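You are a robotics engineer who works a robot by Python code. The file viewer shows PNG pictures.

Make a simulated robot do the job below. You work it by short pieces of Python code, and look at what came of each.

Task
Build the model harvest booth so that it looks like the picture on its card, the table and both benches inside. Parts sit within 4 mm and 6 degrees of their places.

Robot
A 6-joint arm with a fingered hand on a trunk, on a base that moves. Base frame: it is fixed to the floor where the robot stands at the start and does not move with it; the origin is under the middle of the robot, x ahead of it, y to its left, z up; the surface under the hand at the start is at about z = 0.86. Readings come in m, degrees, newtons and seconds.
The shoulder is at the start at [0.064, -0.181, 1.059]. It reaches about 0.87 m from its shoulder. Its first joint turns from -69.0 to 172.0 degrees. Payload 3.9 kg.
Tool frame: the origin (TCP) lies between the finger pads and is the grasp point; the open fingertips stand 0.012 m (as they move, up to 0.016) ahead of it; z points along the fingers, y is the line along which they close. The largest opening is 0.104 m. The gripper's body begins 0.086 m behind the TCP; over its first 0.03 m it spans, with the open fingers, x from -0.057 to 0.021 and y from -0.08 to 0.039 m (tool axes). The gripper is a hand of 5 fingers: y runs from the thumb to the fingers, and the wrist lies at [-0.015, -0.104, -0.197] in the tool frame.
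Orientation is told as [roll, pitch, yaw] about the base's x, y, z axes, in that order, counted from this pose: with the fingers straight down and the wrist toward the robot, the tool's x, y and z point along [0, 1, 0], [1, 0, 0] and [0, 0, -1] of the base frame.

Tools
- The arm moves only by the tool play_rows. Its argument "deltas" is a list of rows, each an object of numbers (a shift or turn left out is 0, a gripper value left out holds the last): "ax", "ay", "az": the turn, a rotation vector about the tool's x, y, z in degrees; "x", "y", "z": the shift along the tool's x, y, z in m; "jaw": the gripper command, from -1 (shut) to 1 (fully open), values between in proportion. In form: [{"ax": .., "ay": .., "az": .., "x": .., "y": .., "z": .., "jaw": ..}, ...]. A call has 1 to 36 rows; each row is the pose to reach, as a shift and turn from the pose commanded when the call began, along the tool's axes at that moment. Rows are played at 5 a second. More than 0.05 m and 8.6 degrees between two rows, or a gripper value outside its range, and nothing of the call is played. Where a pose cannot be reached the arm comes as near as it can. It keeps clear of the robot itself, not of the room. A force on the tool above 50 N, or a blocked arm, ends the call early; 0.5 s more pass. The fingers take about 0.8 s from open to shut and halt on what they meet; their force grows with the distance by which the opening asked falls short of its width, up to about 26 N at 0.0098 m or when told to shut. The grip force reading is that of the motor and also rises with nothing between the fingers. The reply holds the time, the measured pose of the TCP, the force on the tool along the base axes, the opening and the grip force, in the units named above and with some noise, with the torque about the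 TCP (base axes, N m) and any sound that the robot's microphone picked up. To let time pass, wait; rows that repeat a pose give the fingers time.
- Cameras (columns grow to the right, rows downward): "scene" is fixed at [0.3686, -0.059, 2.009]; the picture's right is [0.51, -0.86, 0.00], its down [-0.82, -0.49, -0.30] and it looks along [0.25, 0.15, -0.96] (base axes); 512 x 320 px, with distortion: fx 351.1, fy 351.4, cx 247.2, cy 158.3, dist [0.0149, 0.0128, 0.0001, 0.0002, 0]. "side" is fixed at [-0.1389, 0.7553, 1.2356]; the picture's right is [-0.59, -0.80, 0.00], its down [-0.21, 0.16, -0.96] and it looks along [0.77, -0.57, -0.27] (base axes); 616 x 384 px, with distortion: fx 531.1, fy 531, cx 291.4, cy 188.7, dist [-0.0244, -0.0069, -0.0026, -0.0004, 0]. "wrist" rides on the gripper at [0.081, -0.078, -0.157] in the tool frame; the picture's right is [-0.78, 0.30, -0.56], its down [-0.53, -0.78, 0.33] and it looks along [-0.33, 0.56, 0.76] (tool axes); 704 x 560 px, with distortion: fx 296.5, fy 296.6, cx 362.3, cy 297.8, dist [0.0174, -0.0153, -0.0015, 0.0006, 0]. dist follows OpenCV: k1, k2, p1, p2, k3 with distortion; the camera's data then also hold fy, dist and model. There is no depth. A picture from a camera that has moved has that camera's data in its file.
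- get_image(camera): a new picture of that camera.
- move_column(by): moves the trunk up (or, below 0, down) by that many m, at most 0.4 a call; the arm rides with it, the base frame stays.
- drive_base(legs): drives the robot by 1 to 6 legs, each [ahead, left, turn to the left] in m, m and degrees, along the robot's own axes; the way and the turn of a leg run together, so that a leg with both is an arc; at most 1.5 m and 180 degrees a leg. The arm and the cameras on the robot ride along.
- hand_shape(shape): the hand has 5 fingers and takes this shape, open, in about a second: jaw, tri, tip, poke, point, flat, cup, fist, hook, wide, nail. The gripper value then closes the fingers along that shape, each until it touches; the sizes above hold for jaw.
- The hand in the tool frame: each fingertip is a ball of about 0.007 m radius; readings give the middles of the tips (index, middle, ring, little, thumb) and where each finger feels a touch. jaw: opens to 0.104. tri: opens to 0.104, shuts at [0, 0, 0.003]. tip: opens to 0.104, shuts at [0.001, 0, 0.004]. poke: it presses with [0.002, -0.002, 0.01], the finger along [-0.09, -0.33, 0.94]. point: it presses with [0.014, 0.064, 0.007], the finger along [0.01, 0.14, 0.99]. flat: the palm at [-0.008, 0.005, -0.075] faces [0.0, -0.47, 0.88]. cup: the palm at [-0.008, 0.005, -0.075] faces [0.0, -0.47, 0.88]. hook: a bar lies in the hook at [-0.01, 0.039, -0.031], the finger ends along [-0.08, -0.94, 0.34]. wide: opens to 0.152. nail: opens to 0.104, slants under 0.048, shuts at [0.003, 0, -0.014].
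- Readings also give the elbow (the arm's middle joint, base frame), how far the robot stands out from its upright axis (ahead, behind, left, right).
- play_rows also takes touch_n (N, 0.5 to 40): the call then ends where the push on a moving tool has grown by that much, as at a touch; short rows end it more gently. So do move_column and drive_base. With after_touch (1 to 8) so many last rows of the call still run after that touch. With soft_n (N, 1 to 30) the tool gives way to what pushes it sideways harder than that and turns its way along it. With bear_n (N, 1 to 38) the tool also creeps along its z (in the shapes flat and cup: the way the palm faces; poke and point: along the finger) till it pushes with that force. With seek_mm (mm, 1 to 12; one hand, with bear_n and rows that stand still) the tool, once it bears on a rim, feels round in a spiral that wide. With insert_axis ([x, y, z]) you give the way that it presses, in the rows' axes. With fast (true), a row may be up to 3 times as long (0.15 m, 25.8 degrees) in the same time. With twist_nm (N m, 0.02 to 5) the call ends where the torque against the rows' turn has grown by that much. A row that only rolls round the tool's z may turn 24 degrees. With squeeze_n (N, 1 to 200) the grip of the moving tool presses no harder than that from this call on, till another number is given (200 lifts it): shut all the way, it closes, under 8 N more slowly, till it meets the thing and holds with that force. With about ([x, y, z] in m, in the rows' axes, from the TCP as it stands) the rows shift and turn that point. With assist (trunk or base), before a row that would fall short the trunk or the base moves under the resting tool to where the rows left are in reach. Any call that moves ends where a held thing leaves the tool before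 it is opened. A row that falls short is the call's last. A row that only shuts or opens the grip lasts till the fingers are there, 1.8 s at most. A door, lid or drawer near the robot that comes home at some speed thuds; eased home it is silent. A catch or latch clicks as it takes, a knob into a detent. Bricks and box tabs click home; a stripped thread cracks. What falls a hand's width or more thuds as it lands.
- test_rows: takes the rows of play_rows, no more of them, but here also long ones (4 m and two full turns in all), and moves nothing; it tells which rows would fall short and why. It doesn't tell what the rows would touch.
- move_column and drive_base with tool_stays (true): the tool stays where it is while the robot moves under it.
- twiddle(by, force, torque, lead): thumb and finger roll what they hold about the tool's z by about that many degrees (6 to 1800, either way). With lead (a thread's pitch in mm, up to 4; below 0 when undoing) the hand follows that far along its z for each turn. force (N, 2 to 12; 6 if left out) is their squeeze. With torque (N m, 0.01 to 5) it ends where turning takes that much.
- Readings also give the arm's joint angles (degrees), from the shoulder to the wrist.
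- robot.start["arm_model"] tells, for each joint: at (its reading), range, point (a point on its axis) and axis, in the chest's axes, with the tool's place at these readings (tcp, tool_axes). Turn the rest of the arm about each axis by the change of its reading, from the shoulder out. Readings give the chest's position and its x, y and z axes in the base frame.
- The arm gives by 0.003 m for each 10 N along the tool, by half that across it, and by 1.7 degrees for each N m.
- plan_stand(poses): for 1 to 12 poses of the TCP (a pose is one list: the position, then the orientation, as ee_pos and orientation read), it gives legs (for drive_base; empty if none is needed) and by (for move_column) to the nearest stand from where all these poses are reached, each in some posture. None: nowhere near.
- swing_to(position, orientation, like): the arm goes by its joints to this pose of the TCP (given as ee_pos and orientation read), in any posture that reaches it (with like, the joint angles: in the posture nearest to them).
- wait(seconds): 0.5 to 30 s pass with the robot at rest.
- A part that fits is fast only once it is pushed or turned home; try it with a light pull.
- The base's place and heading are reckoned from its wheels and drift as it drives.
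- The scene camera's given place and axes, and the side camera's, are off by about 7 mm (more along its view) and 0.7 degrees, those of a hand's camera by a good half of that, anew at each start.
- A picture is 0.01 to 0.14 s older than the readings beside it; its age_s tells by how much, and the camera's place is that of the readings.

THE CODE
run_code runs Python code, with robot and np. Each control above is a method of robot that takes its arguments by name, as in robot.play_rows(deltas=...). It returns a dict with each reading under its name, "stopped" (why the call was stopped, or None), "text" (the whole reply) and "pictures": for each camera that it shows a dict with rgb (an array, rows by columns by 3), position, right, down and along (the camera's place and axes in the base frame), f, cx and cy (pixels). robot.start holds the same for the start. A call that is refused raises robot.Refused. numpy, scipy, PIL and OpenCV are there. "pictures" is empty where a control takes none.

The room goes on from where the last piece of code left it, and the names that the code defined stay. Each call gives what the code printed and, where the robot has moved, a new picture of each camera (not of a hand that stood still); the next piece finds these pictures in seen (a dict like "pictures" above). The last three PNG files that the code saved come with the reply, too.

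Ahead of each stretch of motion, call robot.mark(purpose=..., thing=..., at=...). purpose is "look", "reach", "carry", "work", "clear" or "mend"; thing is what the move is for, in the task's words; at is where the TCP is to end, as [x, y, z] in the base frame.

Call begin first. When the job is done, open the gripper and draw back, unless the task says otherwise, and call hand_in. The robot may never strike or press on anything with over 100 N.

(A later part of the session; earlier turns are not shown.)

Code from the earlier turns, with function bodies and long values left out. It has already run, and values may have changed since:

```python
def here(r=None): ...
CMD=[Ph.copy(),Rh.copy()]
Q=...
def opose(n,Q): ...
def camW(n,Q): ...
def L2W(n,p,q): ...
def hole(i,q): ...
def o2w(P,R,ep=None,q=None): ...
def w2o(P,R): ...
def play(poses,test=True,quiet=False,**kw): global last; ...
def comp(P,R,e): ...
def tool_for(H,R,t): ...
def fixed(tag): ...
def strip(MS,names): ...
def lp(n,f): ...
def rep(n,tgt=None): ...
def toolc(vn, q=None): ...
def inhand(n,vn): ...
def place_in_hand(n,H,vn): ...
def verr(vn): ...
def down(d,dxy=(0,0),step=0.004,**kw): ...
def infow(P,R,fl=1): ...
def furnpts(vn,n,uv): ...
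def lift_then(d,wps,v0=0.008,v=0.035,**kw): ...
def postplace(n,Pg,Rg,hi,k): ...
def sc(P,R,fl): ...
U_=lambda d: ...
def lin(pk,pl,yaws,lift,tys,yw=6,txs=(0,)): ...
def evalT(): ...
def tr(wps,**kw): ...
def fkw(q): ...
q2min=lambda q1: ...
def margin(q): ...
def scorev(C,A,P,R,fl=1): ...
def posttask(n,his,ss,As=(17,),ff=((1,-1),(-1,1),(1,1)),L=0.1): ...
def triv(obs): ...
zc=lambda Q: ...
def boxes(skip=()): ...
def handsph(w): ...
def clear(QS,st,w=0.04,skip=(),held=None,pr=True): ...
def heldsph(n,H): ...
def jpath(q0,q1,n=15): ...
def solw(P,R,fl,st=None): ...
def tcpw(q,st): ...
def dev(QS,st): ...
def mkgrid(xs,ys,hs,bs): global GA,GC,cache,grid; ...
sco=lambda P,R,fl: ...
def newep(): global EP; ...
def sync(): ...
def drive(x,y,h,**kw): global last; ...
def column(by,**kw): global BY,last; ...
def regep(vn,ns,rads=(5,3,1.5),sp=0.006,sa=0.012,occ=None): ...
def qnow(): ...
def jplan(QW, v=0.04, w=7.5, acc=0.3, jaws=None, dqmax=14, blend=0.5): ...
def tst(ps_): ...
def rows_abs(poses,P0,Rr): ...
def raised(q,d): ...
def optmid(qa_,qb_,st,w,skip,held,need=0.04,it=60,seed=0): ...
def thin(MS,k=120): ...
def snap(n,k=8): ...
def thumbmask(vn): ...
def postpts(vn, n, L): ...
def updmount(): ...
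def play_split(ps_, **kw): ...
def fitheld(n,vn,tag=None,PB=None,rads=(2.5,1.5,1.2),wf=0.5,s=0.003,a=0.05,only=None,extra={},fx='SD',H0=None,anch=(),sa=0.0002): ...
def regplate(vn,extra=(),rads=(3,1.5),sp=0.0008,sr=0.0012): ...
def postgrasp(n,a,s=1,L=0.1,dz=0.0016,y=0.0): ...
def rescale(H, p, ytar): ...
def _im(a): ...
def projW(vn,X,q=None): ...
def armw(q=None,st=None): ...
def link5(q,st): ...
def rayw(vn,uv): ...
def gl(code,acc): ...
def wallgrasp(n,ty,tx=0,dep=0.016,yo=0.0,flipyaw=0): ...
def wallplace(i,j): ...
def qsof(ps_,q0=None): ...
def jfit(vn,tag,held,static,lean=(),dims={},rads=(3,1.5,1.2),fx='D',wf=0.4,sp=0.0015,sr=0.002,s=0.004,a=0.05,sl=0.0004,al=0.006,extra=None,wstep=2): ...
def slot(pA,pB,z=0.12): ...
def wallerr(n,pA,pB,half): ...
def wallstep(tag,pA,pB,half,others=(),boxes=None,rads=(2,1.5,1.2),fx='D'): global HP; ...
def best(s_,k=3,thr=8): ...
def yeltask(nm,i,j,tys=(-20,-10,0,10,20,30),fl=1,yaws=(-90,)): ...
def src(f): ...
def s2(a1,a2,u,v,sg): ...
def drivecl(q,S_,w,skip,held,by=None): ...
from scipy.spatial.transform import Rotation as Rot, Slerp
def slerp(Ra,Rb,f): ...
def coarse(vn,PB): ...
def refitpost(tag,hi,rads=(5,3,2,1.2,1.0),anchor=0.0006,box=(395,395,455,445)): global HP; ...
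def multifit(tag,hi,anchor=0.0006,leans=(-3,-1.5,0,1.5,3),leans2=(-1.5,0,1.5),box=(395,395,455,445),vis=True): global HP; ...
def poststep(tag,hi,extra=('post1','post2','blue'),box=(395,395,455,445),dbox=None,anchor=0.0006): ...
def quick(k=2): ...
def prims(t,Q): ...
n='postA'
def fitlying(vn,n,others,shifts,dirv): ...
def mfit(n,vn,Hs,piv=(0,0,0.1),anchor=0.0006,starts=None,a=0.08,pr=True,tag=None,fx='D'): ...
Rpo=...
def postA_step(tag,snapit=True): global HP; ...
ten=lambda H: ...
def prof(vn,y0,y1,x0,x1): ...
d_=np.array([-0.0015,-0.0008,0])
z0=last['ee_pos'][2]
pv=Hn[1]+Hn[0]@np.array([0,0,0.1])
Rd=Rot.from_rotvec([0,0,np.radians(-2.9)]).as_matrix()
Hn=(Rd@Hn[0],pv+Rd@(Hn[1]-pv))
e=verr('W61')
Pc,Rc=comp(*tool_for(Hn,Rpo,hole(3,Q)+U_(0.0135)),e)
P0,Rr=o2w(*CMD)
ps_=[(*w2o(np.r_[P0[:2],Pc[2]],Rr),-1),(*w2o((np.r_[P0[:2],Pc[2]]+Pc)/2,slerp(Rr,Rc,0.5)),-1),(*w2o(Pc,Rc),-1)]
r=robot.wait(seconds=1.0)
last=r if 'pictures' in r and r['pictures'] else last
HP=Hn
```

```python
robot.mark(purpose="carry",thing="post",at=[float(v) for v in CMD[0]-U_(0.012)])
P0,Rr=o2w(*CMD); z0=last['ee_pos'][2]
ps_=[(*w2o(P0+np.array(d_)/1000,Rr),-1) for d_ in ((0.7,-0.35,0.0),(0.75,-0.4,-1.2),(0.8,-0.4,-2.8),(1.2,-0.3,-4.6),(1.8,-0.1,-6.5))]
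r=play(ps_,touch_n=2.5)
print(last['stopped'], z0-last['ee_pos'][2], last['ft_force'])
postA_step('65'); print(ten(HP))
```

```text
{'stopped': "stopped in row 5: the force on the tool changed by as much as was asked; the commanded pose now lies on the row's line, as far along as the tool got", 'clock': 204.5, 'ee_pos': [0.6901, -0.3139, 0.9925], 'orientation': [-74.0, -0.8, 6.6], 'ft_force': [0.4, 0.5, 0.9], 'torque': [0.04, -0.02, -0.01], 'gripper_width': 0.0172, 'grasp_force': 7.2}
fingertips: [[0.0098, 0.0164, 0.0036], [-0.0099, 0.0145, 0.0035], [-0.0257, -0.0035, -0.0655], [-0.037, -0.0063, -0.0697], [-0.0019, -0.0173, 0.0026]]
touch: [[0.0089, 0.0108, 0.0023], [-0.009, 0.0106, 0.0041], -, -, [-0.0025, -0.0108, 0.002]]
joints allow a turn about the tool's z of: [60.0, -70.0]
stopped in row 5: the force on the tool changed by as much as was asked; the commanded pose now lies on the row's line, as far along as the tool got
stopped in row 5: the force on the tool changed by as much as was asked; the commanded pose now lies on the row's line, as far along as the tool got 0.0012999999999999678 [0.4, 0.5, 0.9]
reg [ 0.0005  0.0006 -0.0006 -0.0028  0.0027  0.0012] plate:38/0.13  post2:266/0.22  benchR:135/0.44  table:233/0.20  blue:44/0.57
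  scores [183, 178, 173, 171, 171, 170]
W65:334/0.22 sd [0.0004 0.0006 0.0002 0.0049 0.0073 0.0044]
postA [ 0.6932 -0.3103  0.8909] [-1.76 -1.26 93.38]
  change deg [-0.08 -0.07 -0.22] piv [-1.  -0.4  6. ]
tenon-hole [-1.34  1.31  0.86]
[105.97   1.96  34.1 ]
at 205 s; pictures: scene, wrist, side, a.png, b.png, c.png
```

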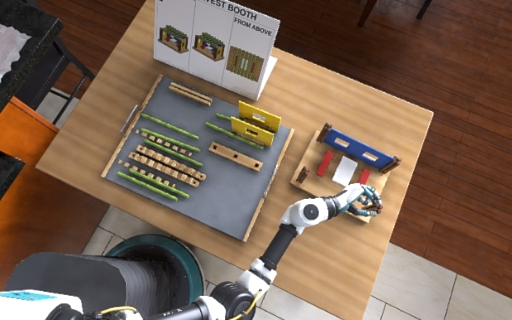

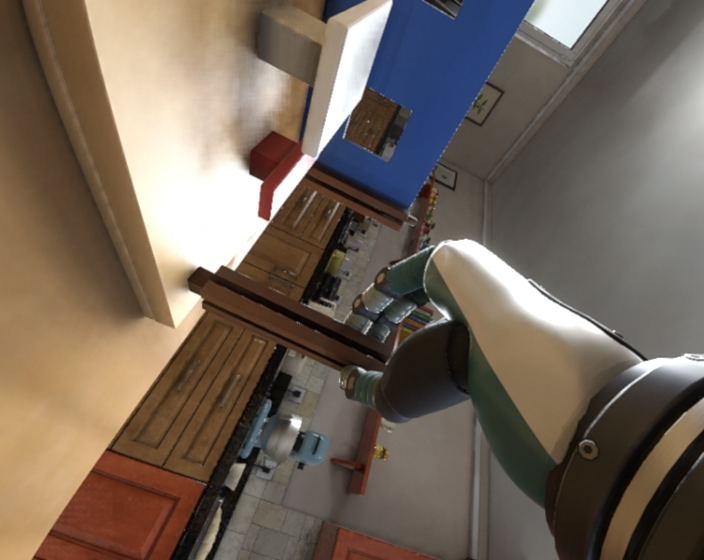

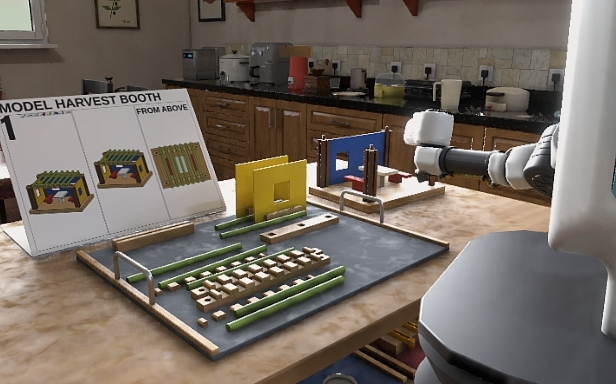

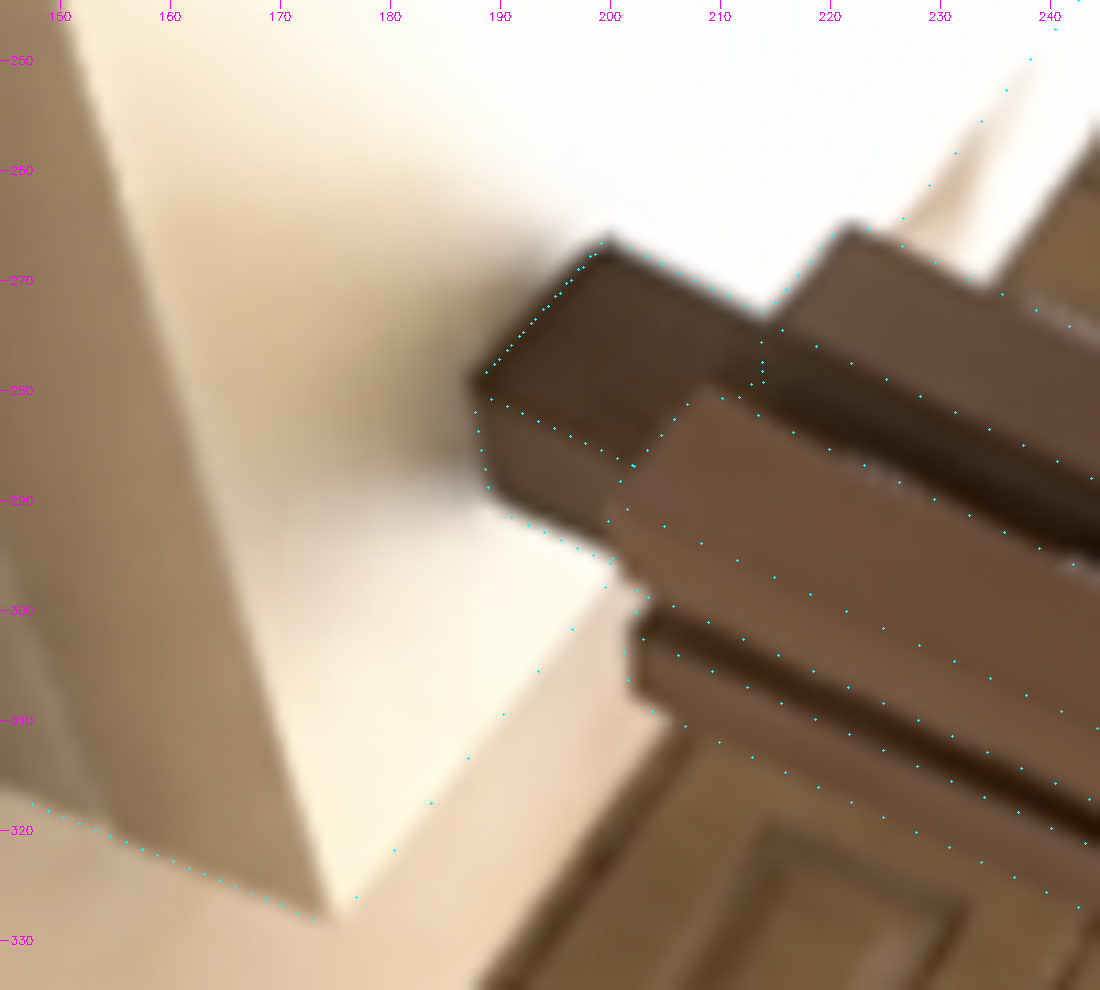

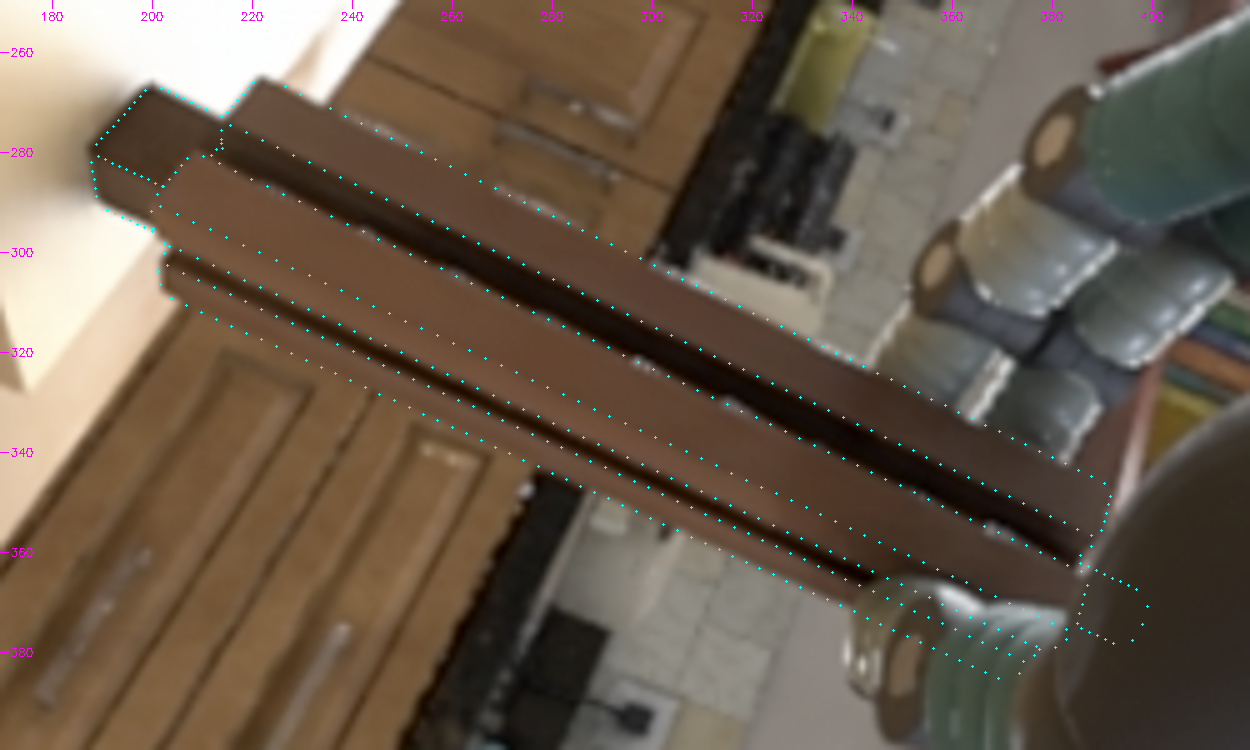

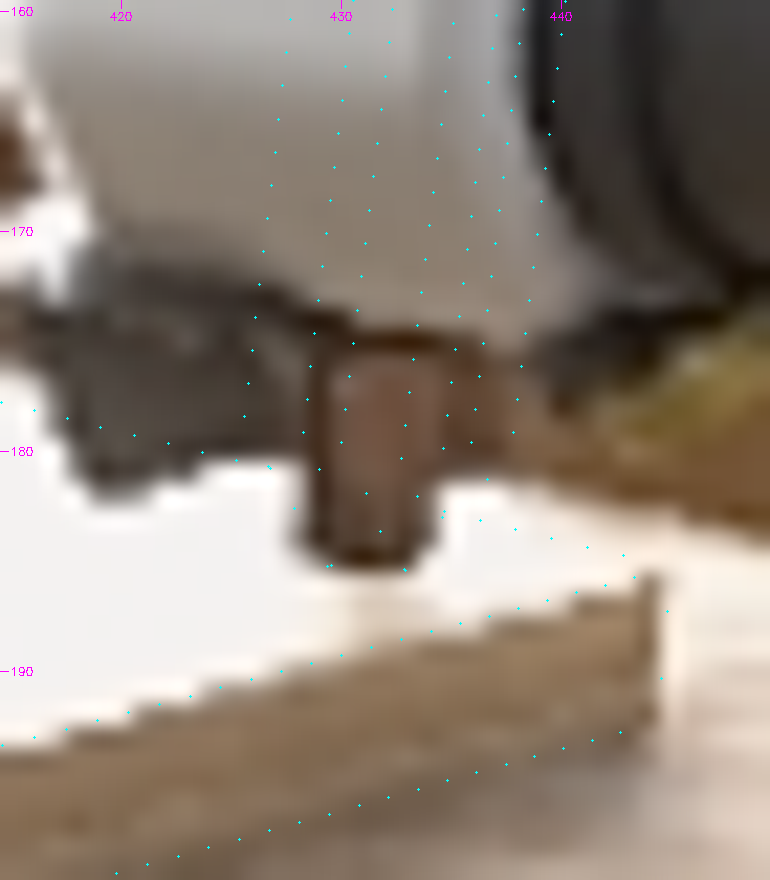

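View /tmp/a.png

```text
The path /tmp/a.png does not exist. Please provide a valid path.
```

```python
import inspect
import os; print(os.getcwd())
postA_step('66')
P,R=toolc('W66'); pc,Rc=o2w(*CMD)
print('tool',P,'cmd',pc,'diff',(P-pc)*1000, np.degrees(Rot.from_matrix(R@Rc.T).as_rotvec()))
print(Rpo, Rot.from_matrix(Rpo).as_euler('xyz',degrees=True))
print(HP)
```

```text
/workdir/runs/start0
reg [ 0.0005  0.0005 -0.0006 -0.0028  0.0029  0.0014] plate:41/0.16  post2:264/0.22  benchR:133/0.43  table:229/0.18  blue:43/0.53
  scores [183, 182, 182, 182, 181, 178]
W66:336/0.21 sd [0.0004 0.0006 0.0002 0.0049 0.0073 0.0043]
postA [ 0.6932 -0.3103  0.891 ] [-1.73 -1.33 93.41]
  change deg [-0.01  0.06 -0.03] piv [-1.  -0.4  6. ]
tenon-hole [-1.37  1.35  0.88]
tool [ 0.69   -0.3067  0.9916] cmd [ 0.6862 -0.3082  0.9929] diff [ 3.7126  1.4843 -1.3307] [-0.2254 -0.097   0.2742]
[[-0.0326 -0.9995  0.    ]
 [ 0.9995 -0.0326  0.    ]
 [ 0.      0.      1.    ]] [ 0.     0.    91.866]
(array([[ 0.2515,  0.0374, -0.9671],
       [ 0.0668, -0.9975, -0.0212],
       [-0.9656, -0.0592, -0.2534]]), array([0.0957, 0.0017, 0.0314]))
at 205 s; pictures: a.png, b.png, c.png
```

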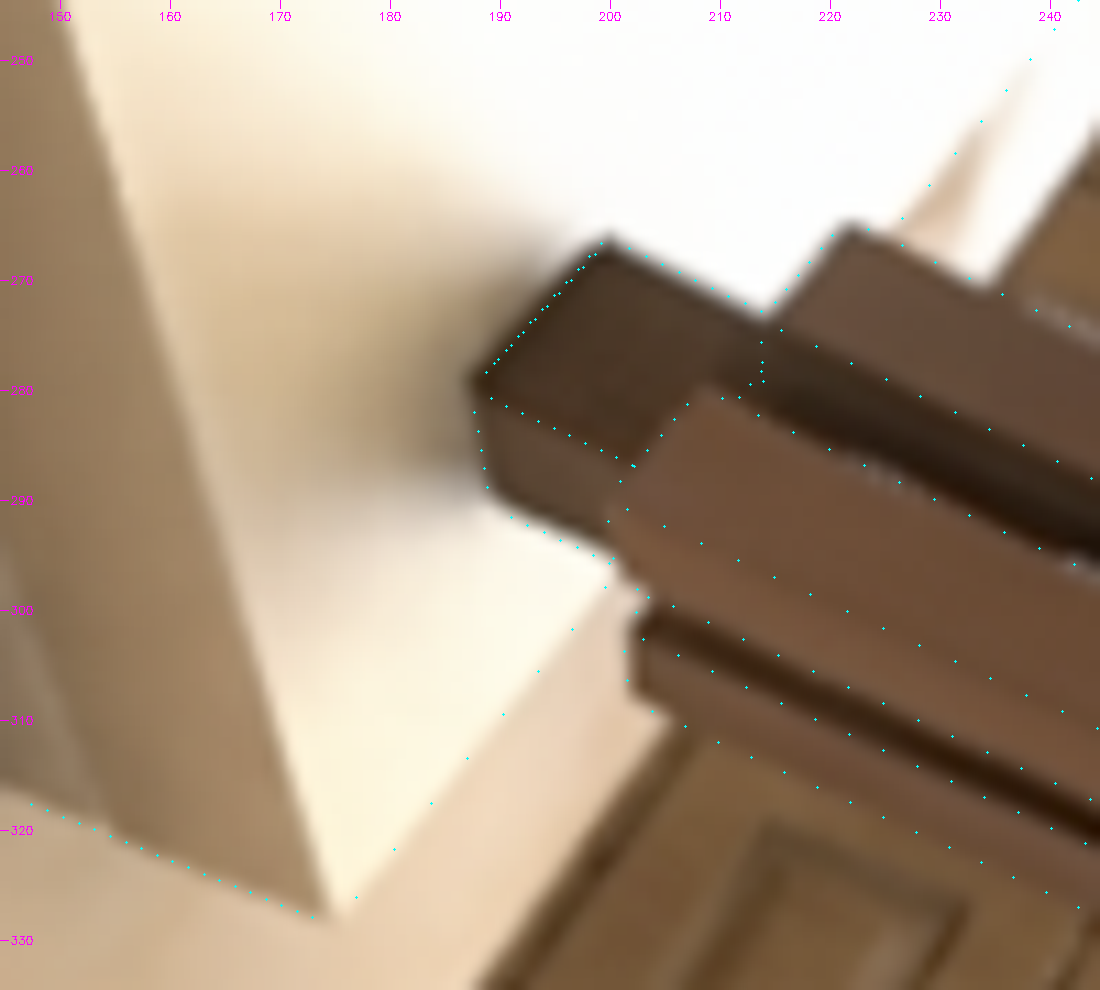

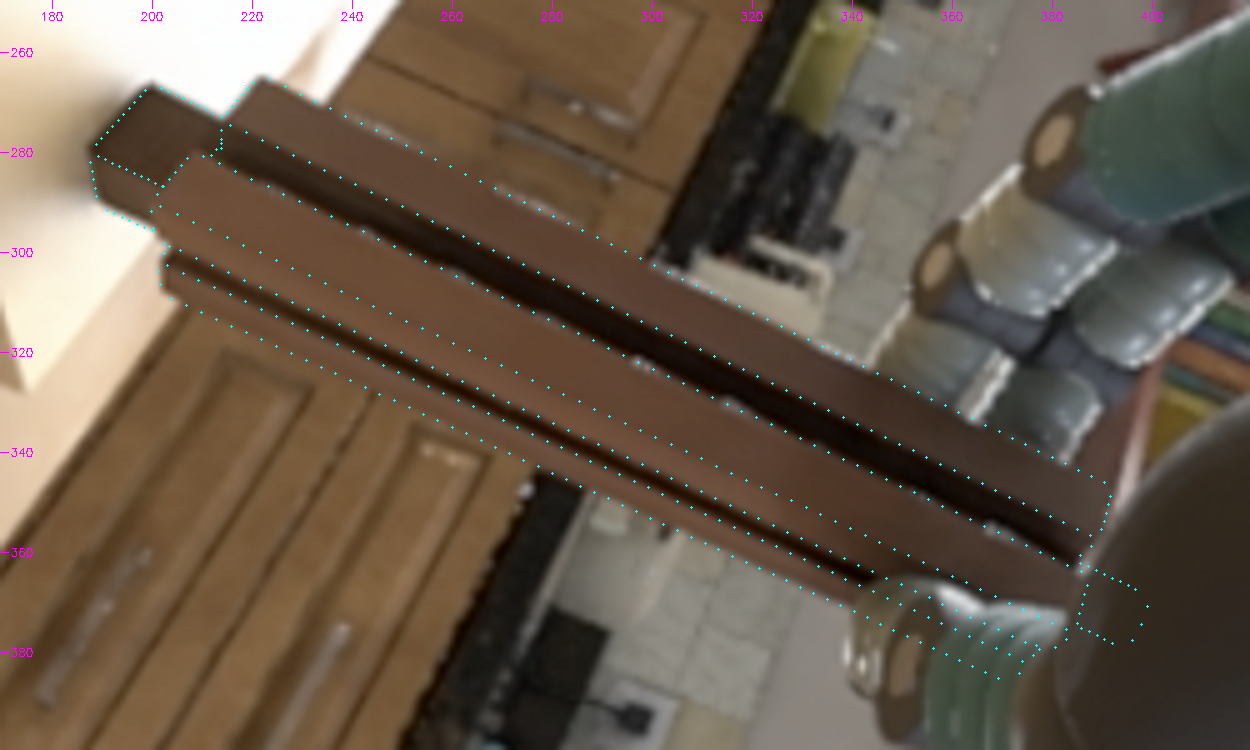

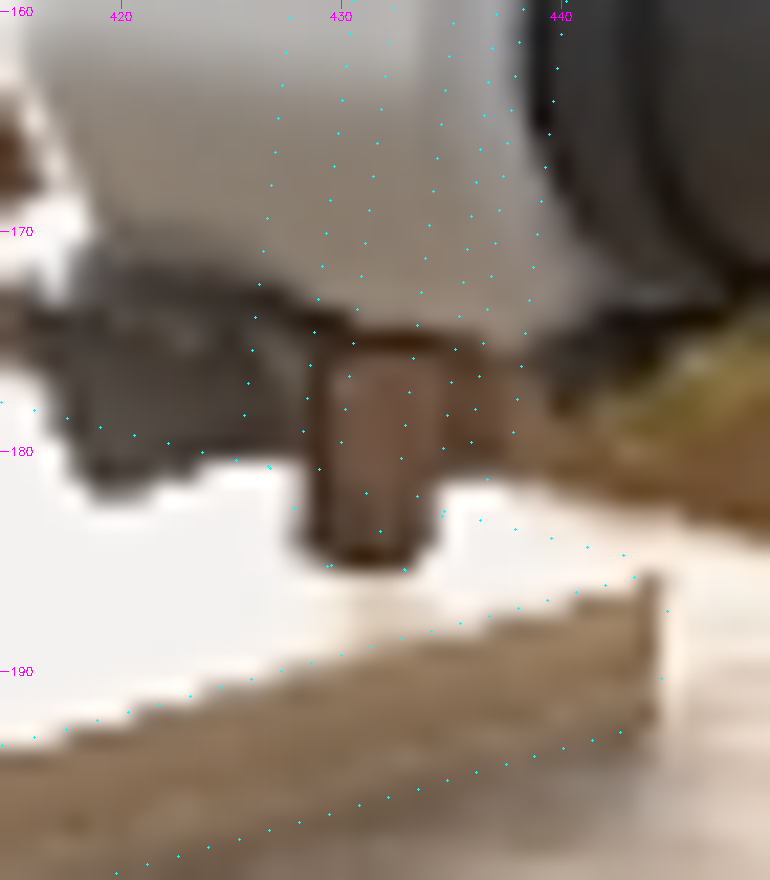

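```python
cam=camW('W66',Q); tb=L2W(n,(0,0,-0.0106),Q); d=tb-cam['position']; print(d/np.linalg.norm(d))
e66=verr('W66')
Pt,Rt=comp(*tool_for(HP,Rpo,hole(3,Q)+U_(0.0106+0.0028)),e66)
pc,Rc=o2w(*CMD); print((Pt-pc)*1000,np.degrees(Rot.from_matrix(Rt@Rc.T).as_rotvec()))
robot.mark(purpose='mend',thing='front right post',at=[float(x) for x in w2o(Pt,Rt)[0]])
ps_=[(*w2o(pc+U_(0.0015),Rc),None),(*w2o(pc+U_(0.003),Rc),None)]
for t in (0.25,0.5,0.75,1.0):
    Rr=Rot.from_rotvec(Rot.from_matrix(Rt@Rc.T).as_rotvec()*t).as_matrix()@Rc
    ps_.append((*w2o((pc+U_(0.003))*(1-t)+Pt*t,Rr),None))
play(ps_)
postA_step('67')
```

```text
[ 0.4958 -0.7918 -0.3568]
[4.7274 1.426  1.8586] [-1.3982  1.6768 -1.5183]
{'stopped': None, 'clock': 206.0, 'ee_pos': [0.6927, -0.3128, 0.9954], 'orientation': [-75.3, 1.3, 5.2], 'ft_force': [0.8, -0.8, 0.3], 'torque': [-0.03, 0.03, -0.01], 'gripper_width': 0.0163, 'grasp_force': 7.4}
fingertips: [[0.0098, 0.0164, 0.0036], [-0.0099, 0.0145, 0.0035], [-0.0257, -0.0035, -0.0655], [-0.037, -0.0063, -0.0697], [-0.0012, -0.0171, 0.0026]]
touch: [[0.0097, 0.0102, 0.0035], [-0.009, 0.0097, 0.0041], -, -, [-0.0015, -0.011, 0.0023]]
joints allow a turn about the tool's z of: [60.0, -60.0]
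reg [ 0.0005  0.0001 -0.0003  0.0027  0.0033  0.0031] plate:50/0.18  post2:262/0.19  benchR:115/0.44  table:130/0.52  blue:43/0.37
  scores [184, 183, 183, 183, 183, 182]
W67:330/0.20 sd [0.0003 0.0006 0.0002 0.0048 0.0076 0.0043]
postA [ 0.6931 -0.3114  0.8928] [ 0.4  -0.42 91.99]
  change deg [-0.07  0.17 -0.06] piv [-0.5 -0.3  6.2]
tenon-hole [-1.8  -0.02  2.75]
at 206 s; pictures: scene, wrist, side, a.png, b.png, c.png
```

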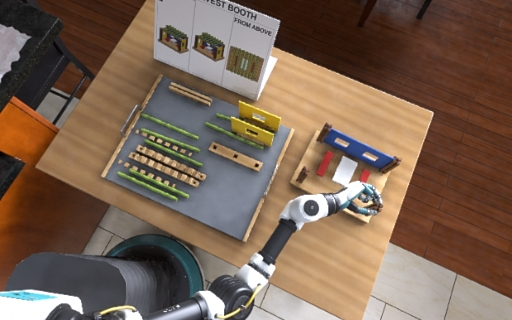

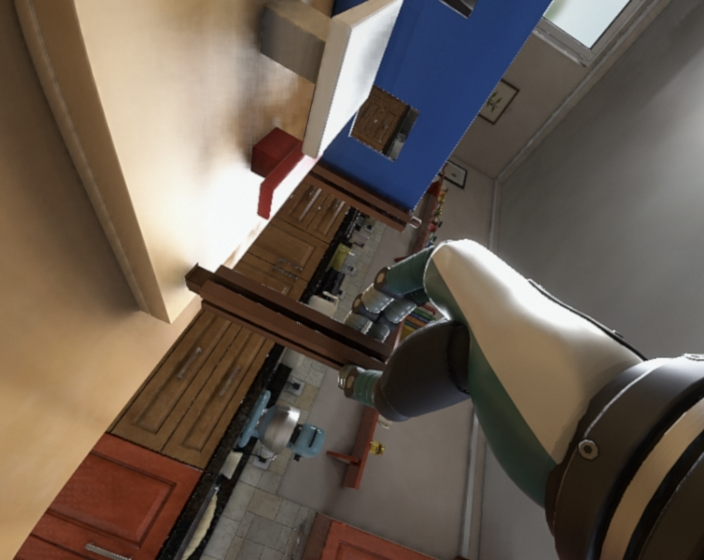

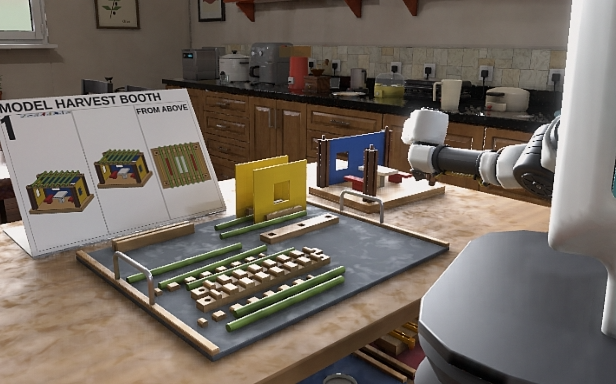

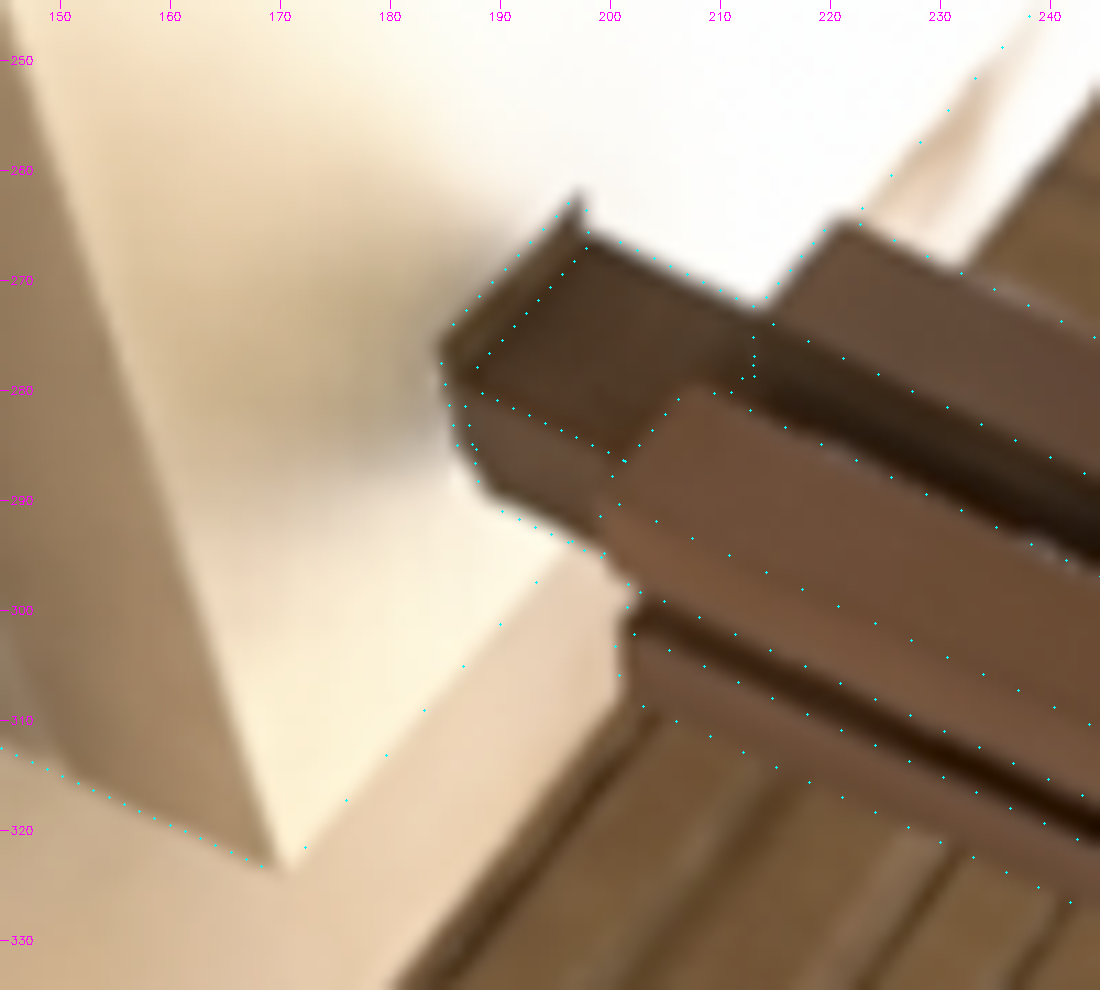

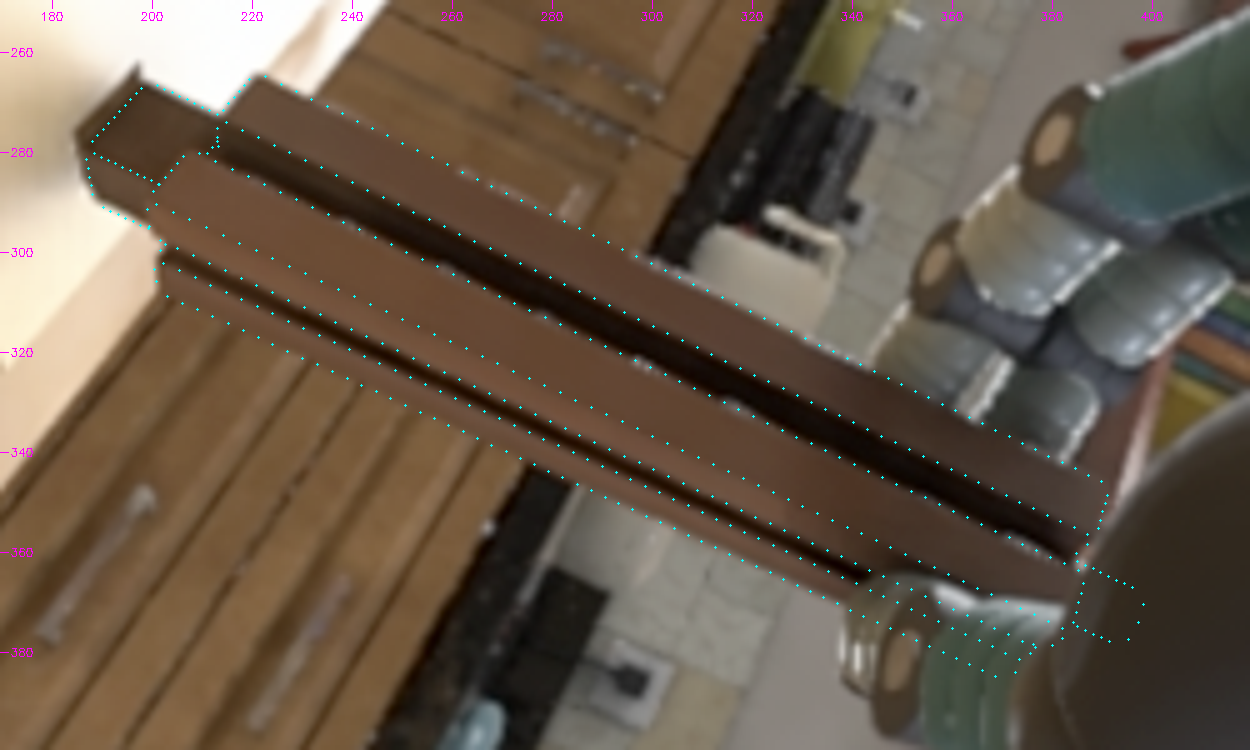

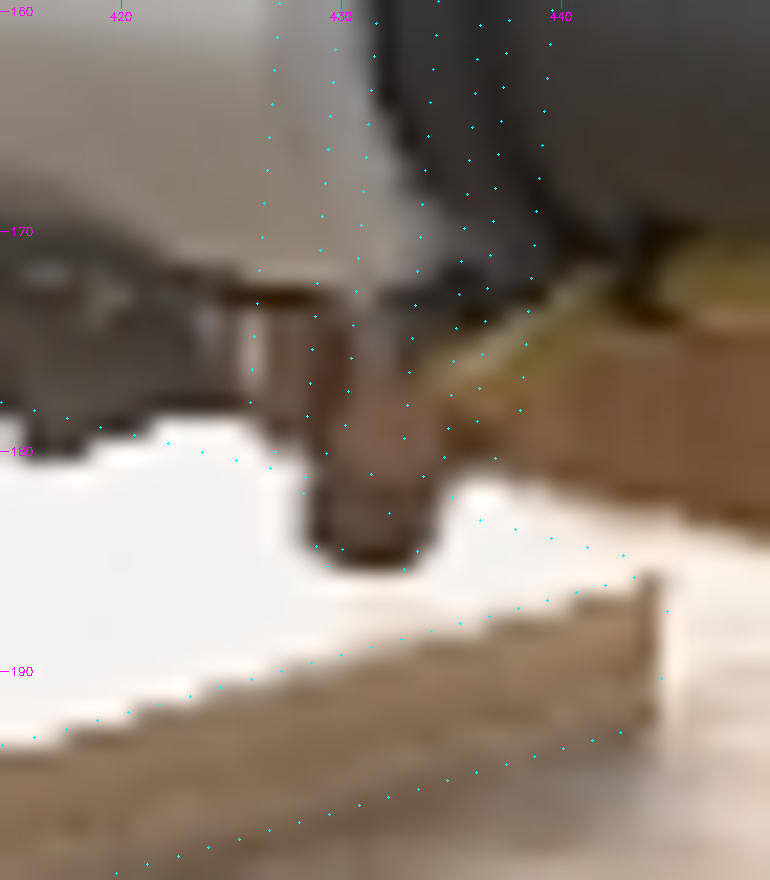

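```python
print({k:round(Q[k],5) for k in ('sTen','sTenL','hh')})
pc,Rc=o2w(*CMD)
robot.mark(purpose='carry',thing='front right post',at=[float(x) for x in CMD[0]+[0.0014,0.0006,-0.0115]])
play([(*w2o(pc+np.array([0.0014,0.0006,-0.0004]),Rc),None),(*w2o(pc+np.array([0.0014,0.0006,-0.0009]),Rc),None)])
postA_step('68')
c=camW('W68',Q); tb=L2W(n,(0,0,-0.0106),Q); d=tb-c['position']; d/=np.linalg.norm(d); print('bias-corrected',(tb+d*0.0012-hole(3,Q))*1000)
```

```text
{'sTen': 0.00599, 'sTenL': 0.011, 'hh': 0.00622}
{'stopped': None, 'clock': 206.9, 'ee_pos': [0.6952, -0.3128, 0.993], 'orientation': [-75.1, 1.3, 5.2], 'ft_force': [0.0, 0.7, -0.3], 'torque': [0.0, 0.04, -0.03], 'gripper_width': 0.0164, 'grasp_force': 7.0}
fingertips: [[0.0098, 0.0164, 0.0036], [-0.0099, 0.0145, 0.0035], [-0.0257, -0.0035, -0.0655], [-0.037, -0.0063, -0.0697], [0.0005, -0.0174, 0.0032]]
touch: [[0.0087, 0.0115, 0.0037], [-0.008, 0.0098, 0.0039], -, -, [0.0003, -0.0103, 0.0022]]
joints allow a turn about the tool's z of: [60.0, -60.0]
reg [ 0.0004  0.0004 -0.0009  0.0025 -0.0002  0.0021] plate:50/0.15  post2:261/0.19  benchR:95/0.45  table:142/0.59  blue:49/0.40
  scores [176, 176, 176, 176, 176, 175]
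W68:326/0.20 sd [0.0004 0.0007 0.0002 0.005  0.0082 0.0047]
postA [ 0.6969 -0.3112  0.8916] [-0.76  0.25 91.67]
  change deg [ 0.11 -0.68  0.92] piv [-0.3 -0.3  6.2]
tenon-hole [2.21 0.1  1.57]
bias-corrected [ 2.7749 -0.8752  1.1423]
at 207 s; pictures: scene, wrist, side, a.png, b.png, c.png
```

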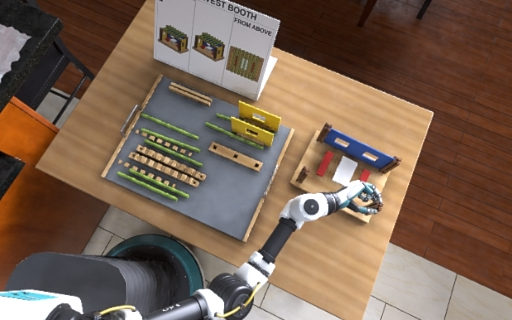

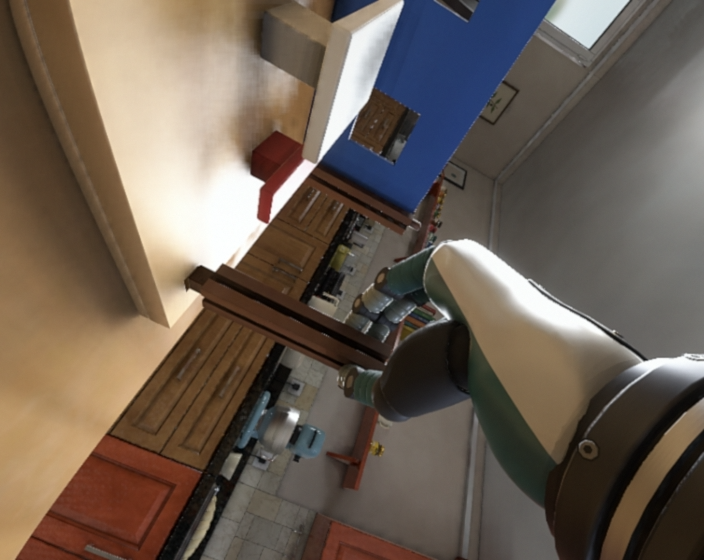

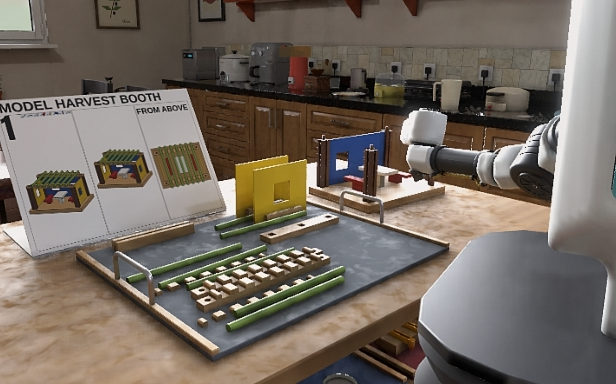

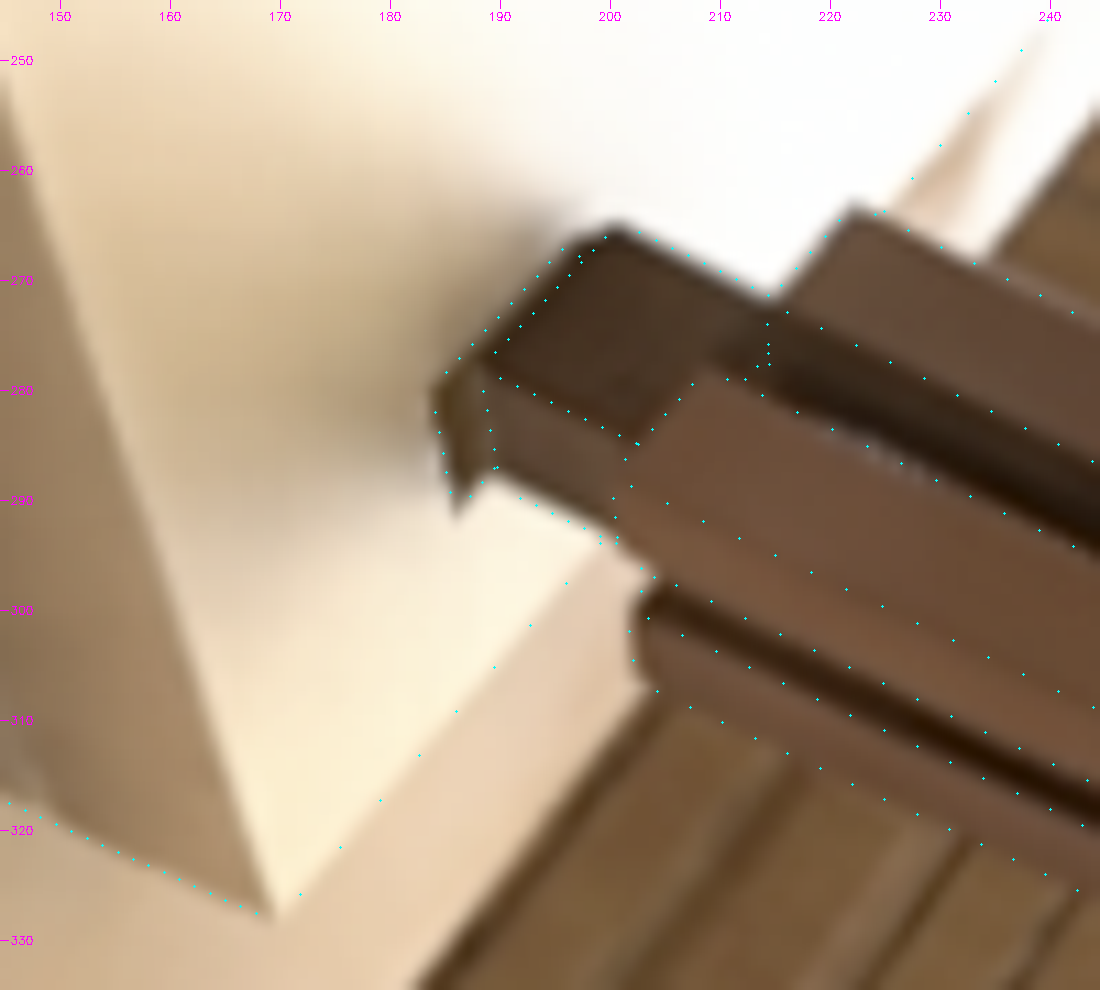

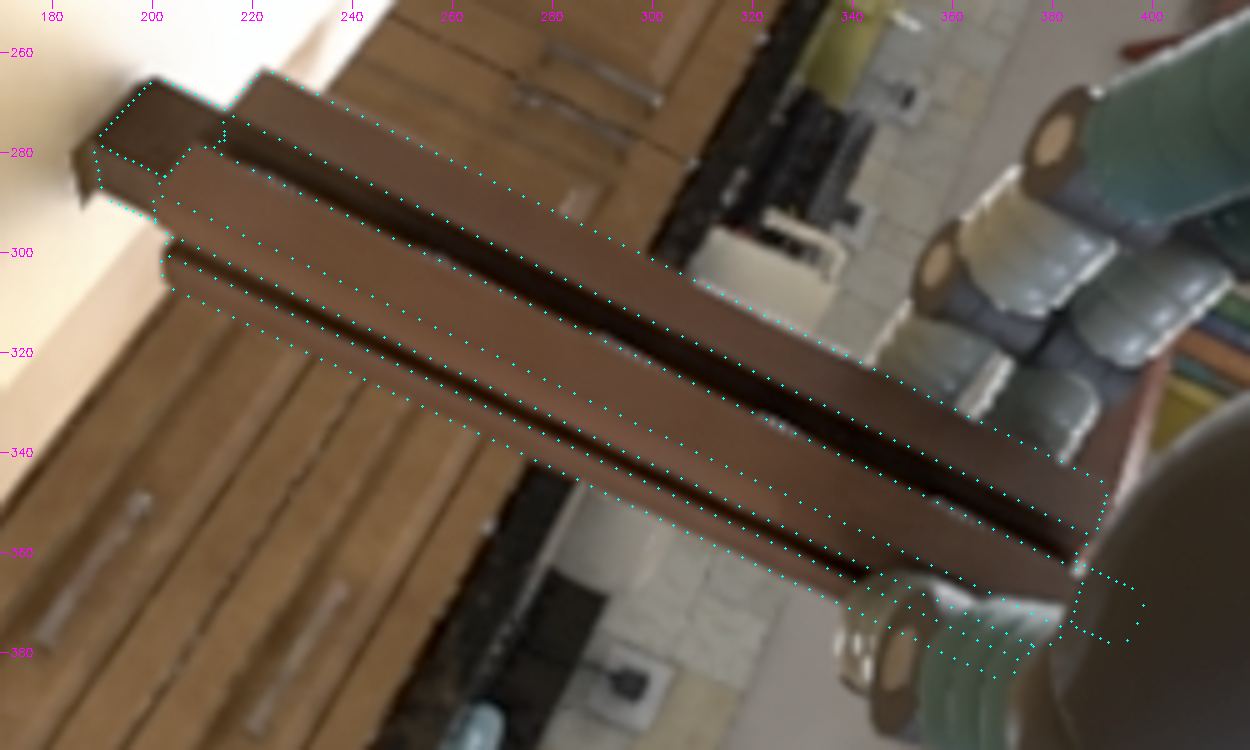

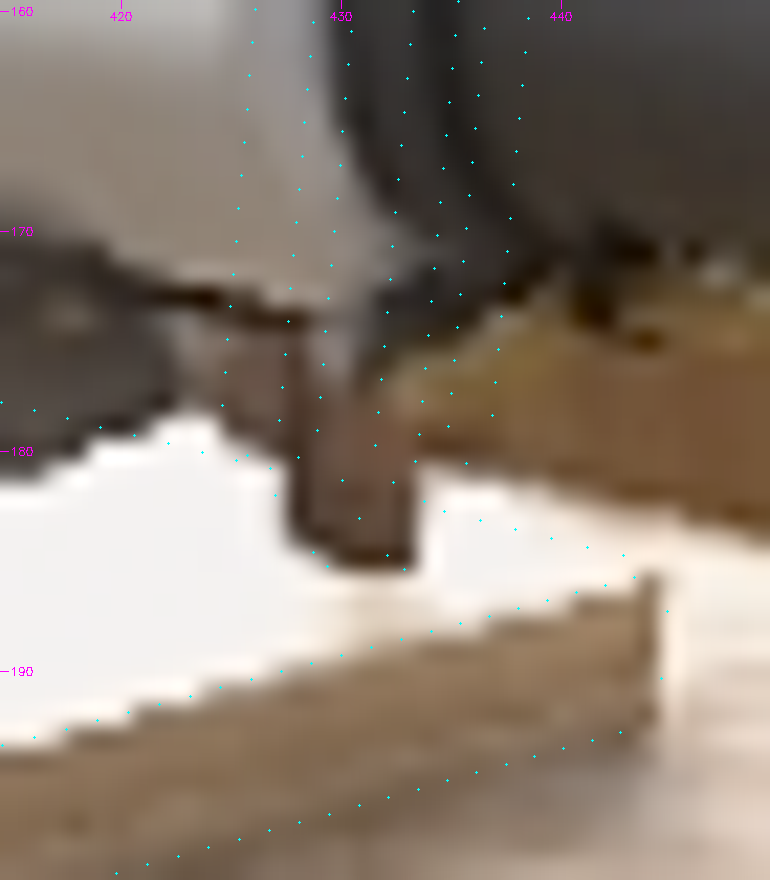

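```python
for v_ in ('W66','W67','W68'):
    print(v_,np.round(toolc(v_)[0],4))
print(verr('W68')[0]*1000)
def tenon_state(i=3):
    Rp_,tp_=opose('plate',Q); h=hole(i,Q); s=Q['sTen']
    C=np.array([Rp_.T@(L2W(n,(a*s,b*s,-Q['sTenL']),Q)-h) for a in(1,-1) for b in(1,-1)])*1000
    print('centre',C.mean(0).round(2)); print(C.round(2)); return C
tenon_state()
Rtl=Rot.from_rotvec(np.radians([-3.0,-4.0,0])).as_matrix()@Rpo
tb=hole(3,Q)+np.array([0.0018,-0.0010,0.0017])
Pt,Rt=comp(*tool_for(HP,Rtl,tb+Rtl@np.array([0,0,Q['sTenL']])),verr('W68'))
pc,Rc=o2w(*CMD); print((Pt-pc)*1000,np.degrees(Rot.from_matrix(Rt@Rc.T).as_rotvec()))
ps_=[]
for t in (0.15,0.4,0.7,0.9,1.0,1.0):
    Rr=Rot.from_rotvec(Rot.from_matrix(Rt@Rc.T).as_rotvec()*t).as_matrix()@Rc
    ps_.append((*w2o(pc*(1-t)+Pt*t+U_(0.003*t*(1-t)),Rr),None))
clear(qsof(ps_),here(),0.02,skip=('postA',))
```

```text
W66 [ 0.69   -0.3067  0.9916]
W67 [ 0.6936 -0.306   0.9939]
W68 [ 0.6953 -0.3047  0.9929]
[ 2.9087  1.429  -0.9859]
centre [2.22 0.02 1.17]
[[-3.75  6.03  1.06]
 [ 8.23  5.99  1.22]
 [-3.79 -5.95  1.12]
 [ 8.19 -5.99  1.27]]
[-6.7496  4.3139 -0.1963] [-2.7949 -3.2103  0.1769]
  clear {}
at 207 s; pictures: none, as the robot has not moved
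```

```python
robot.mark(purpose='carry',thing='front right post',at=[float(x) for x in ps_[-1][0]])
play(ps_[:-1])
postA_step('69'); tenon_state()
```

```text
{'stopped': None, 'clock': 208.6, 'ee_pos': [0.6873, -0.3068, 0.9944], 'orientation': [-78.1, -1.4, 5.2], 'ft_force': [-0.7, 0.3, -0.3], 'torque': [-0.04, 0.01, 0.03], 'gripper_width': 0.0165, 'grasp_force': 7.2}
fingertips: [[0.0077, 0.0169, 0.0036], [-0.0081, 0.0155, 0.004], [-0.0257, -0.0035, -0.0655], [-0.037, -0.0063, -0.0697], [-0.0011, -0.0155, 0.0021]]
touch: [[0.0089, 0.0118, 0.0041], [-0.0082, 0.0108, 0.0045], -, -, [-0.0008, -0.0113, 0.0016]]
joints allow a turn about the tool's z of: [60.0, -70.0]
reg [ 0.0007  0.001  -0.0003 -0.003   0.0025  0.0012] plate:43/0.16  post2:237/0.26  benchR:162/0.41  table:297/0.34  blue:42/0.59
  scores [182, 182, 180, 180, 178, 178]
W69:316/0.21 sd [0.0003 0.0006 0.0002 0.0049 0.0074 0.0042]
postA [ 0.6943 -0.3134  0.8926] [-3.11  4.03 88.97]
  change deg [ 2.62 -0.86  0.11] piv [-0.7  0.1  6.3]
tenon-hole [-0.02 -2.77  2.52]
centre [-0.09 -2.8   2.12]
[[-5.77  3.45  1.37]
 [ 6.19  2.89  2.02]
 [-6.37 -8.48  2.22]
 [ 5.58 -9.04  2.86]]
at 209 s; pictures: scene, wrist, side, a.png, b.png, c.png
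```

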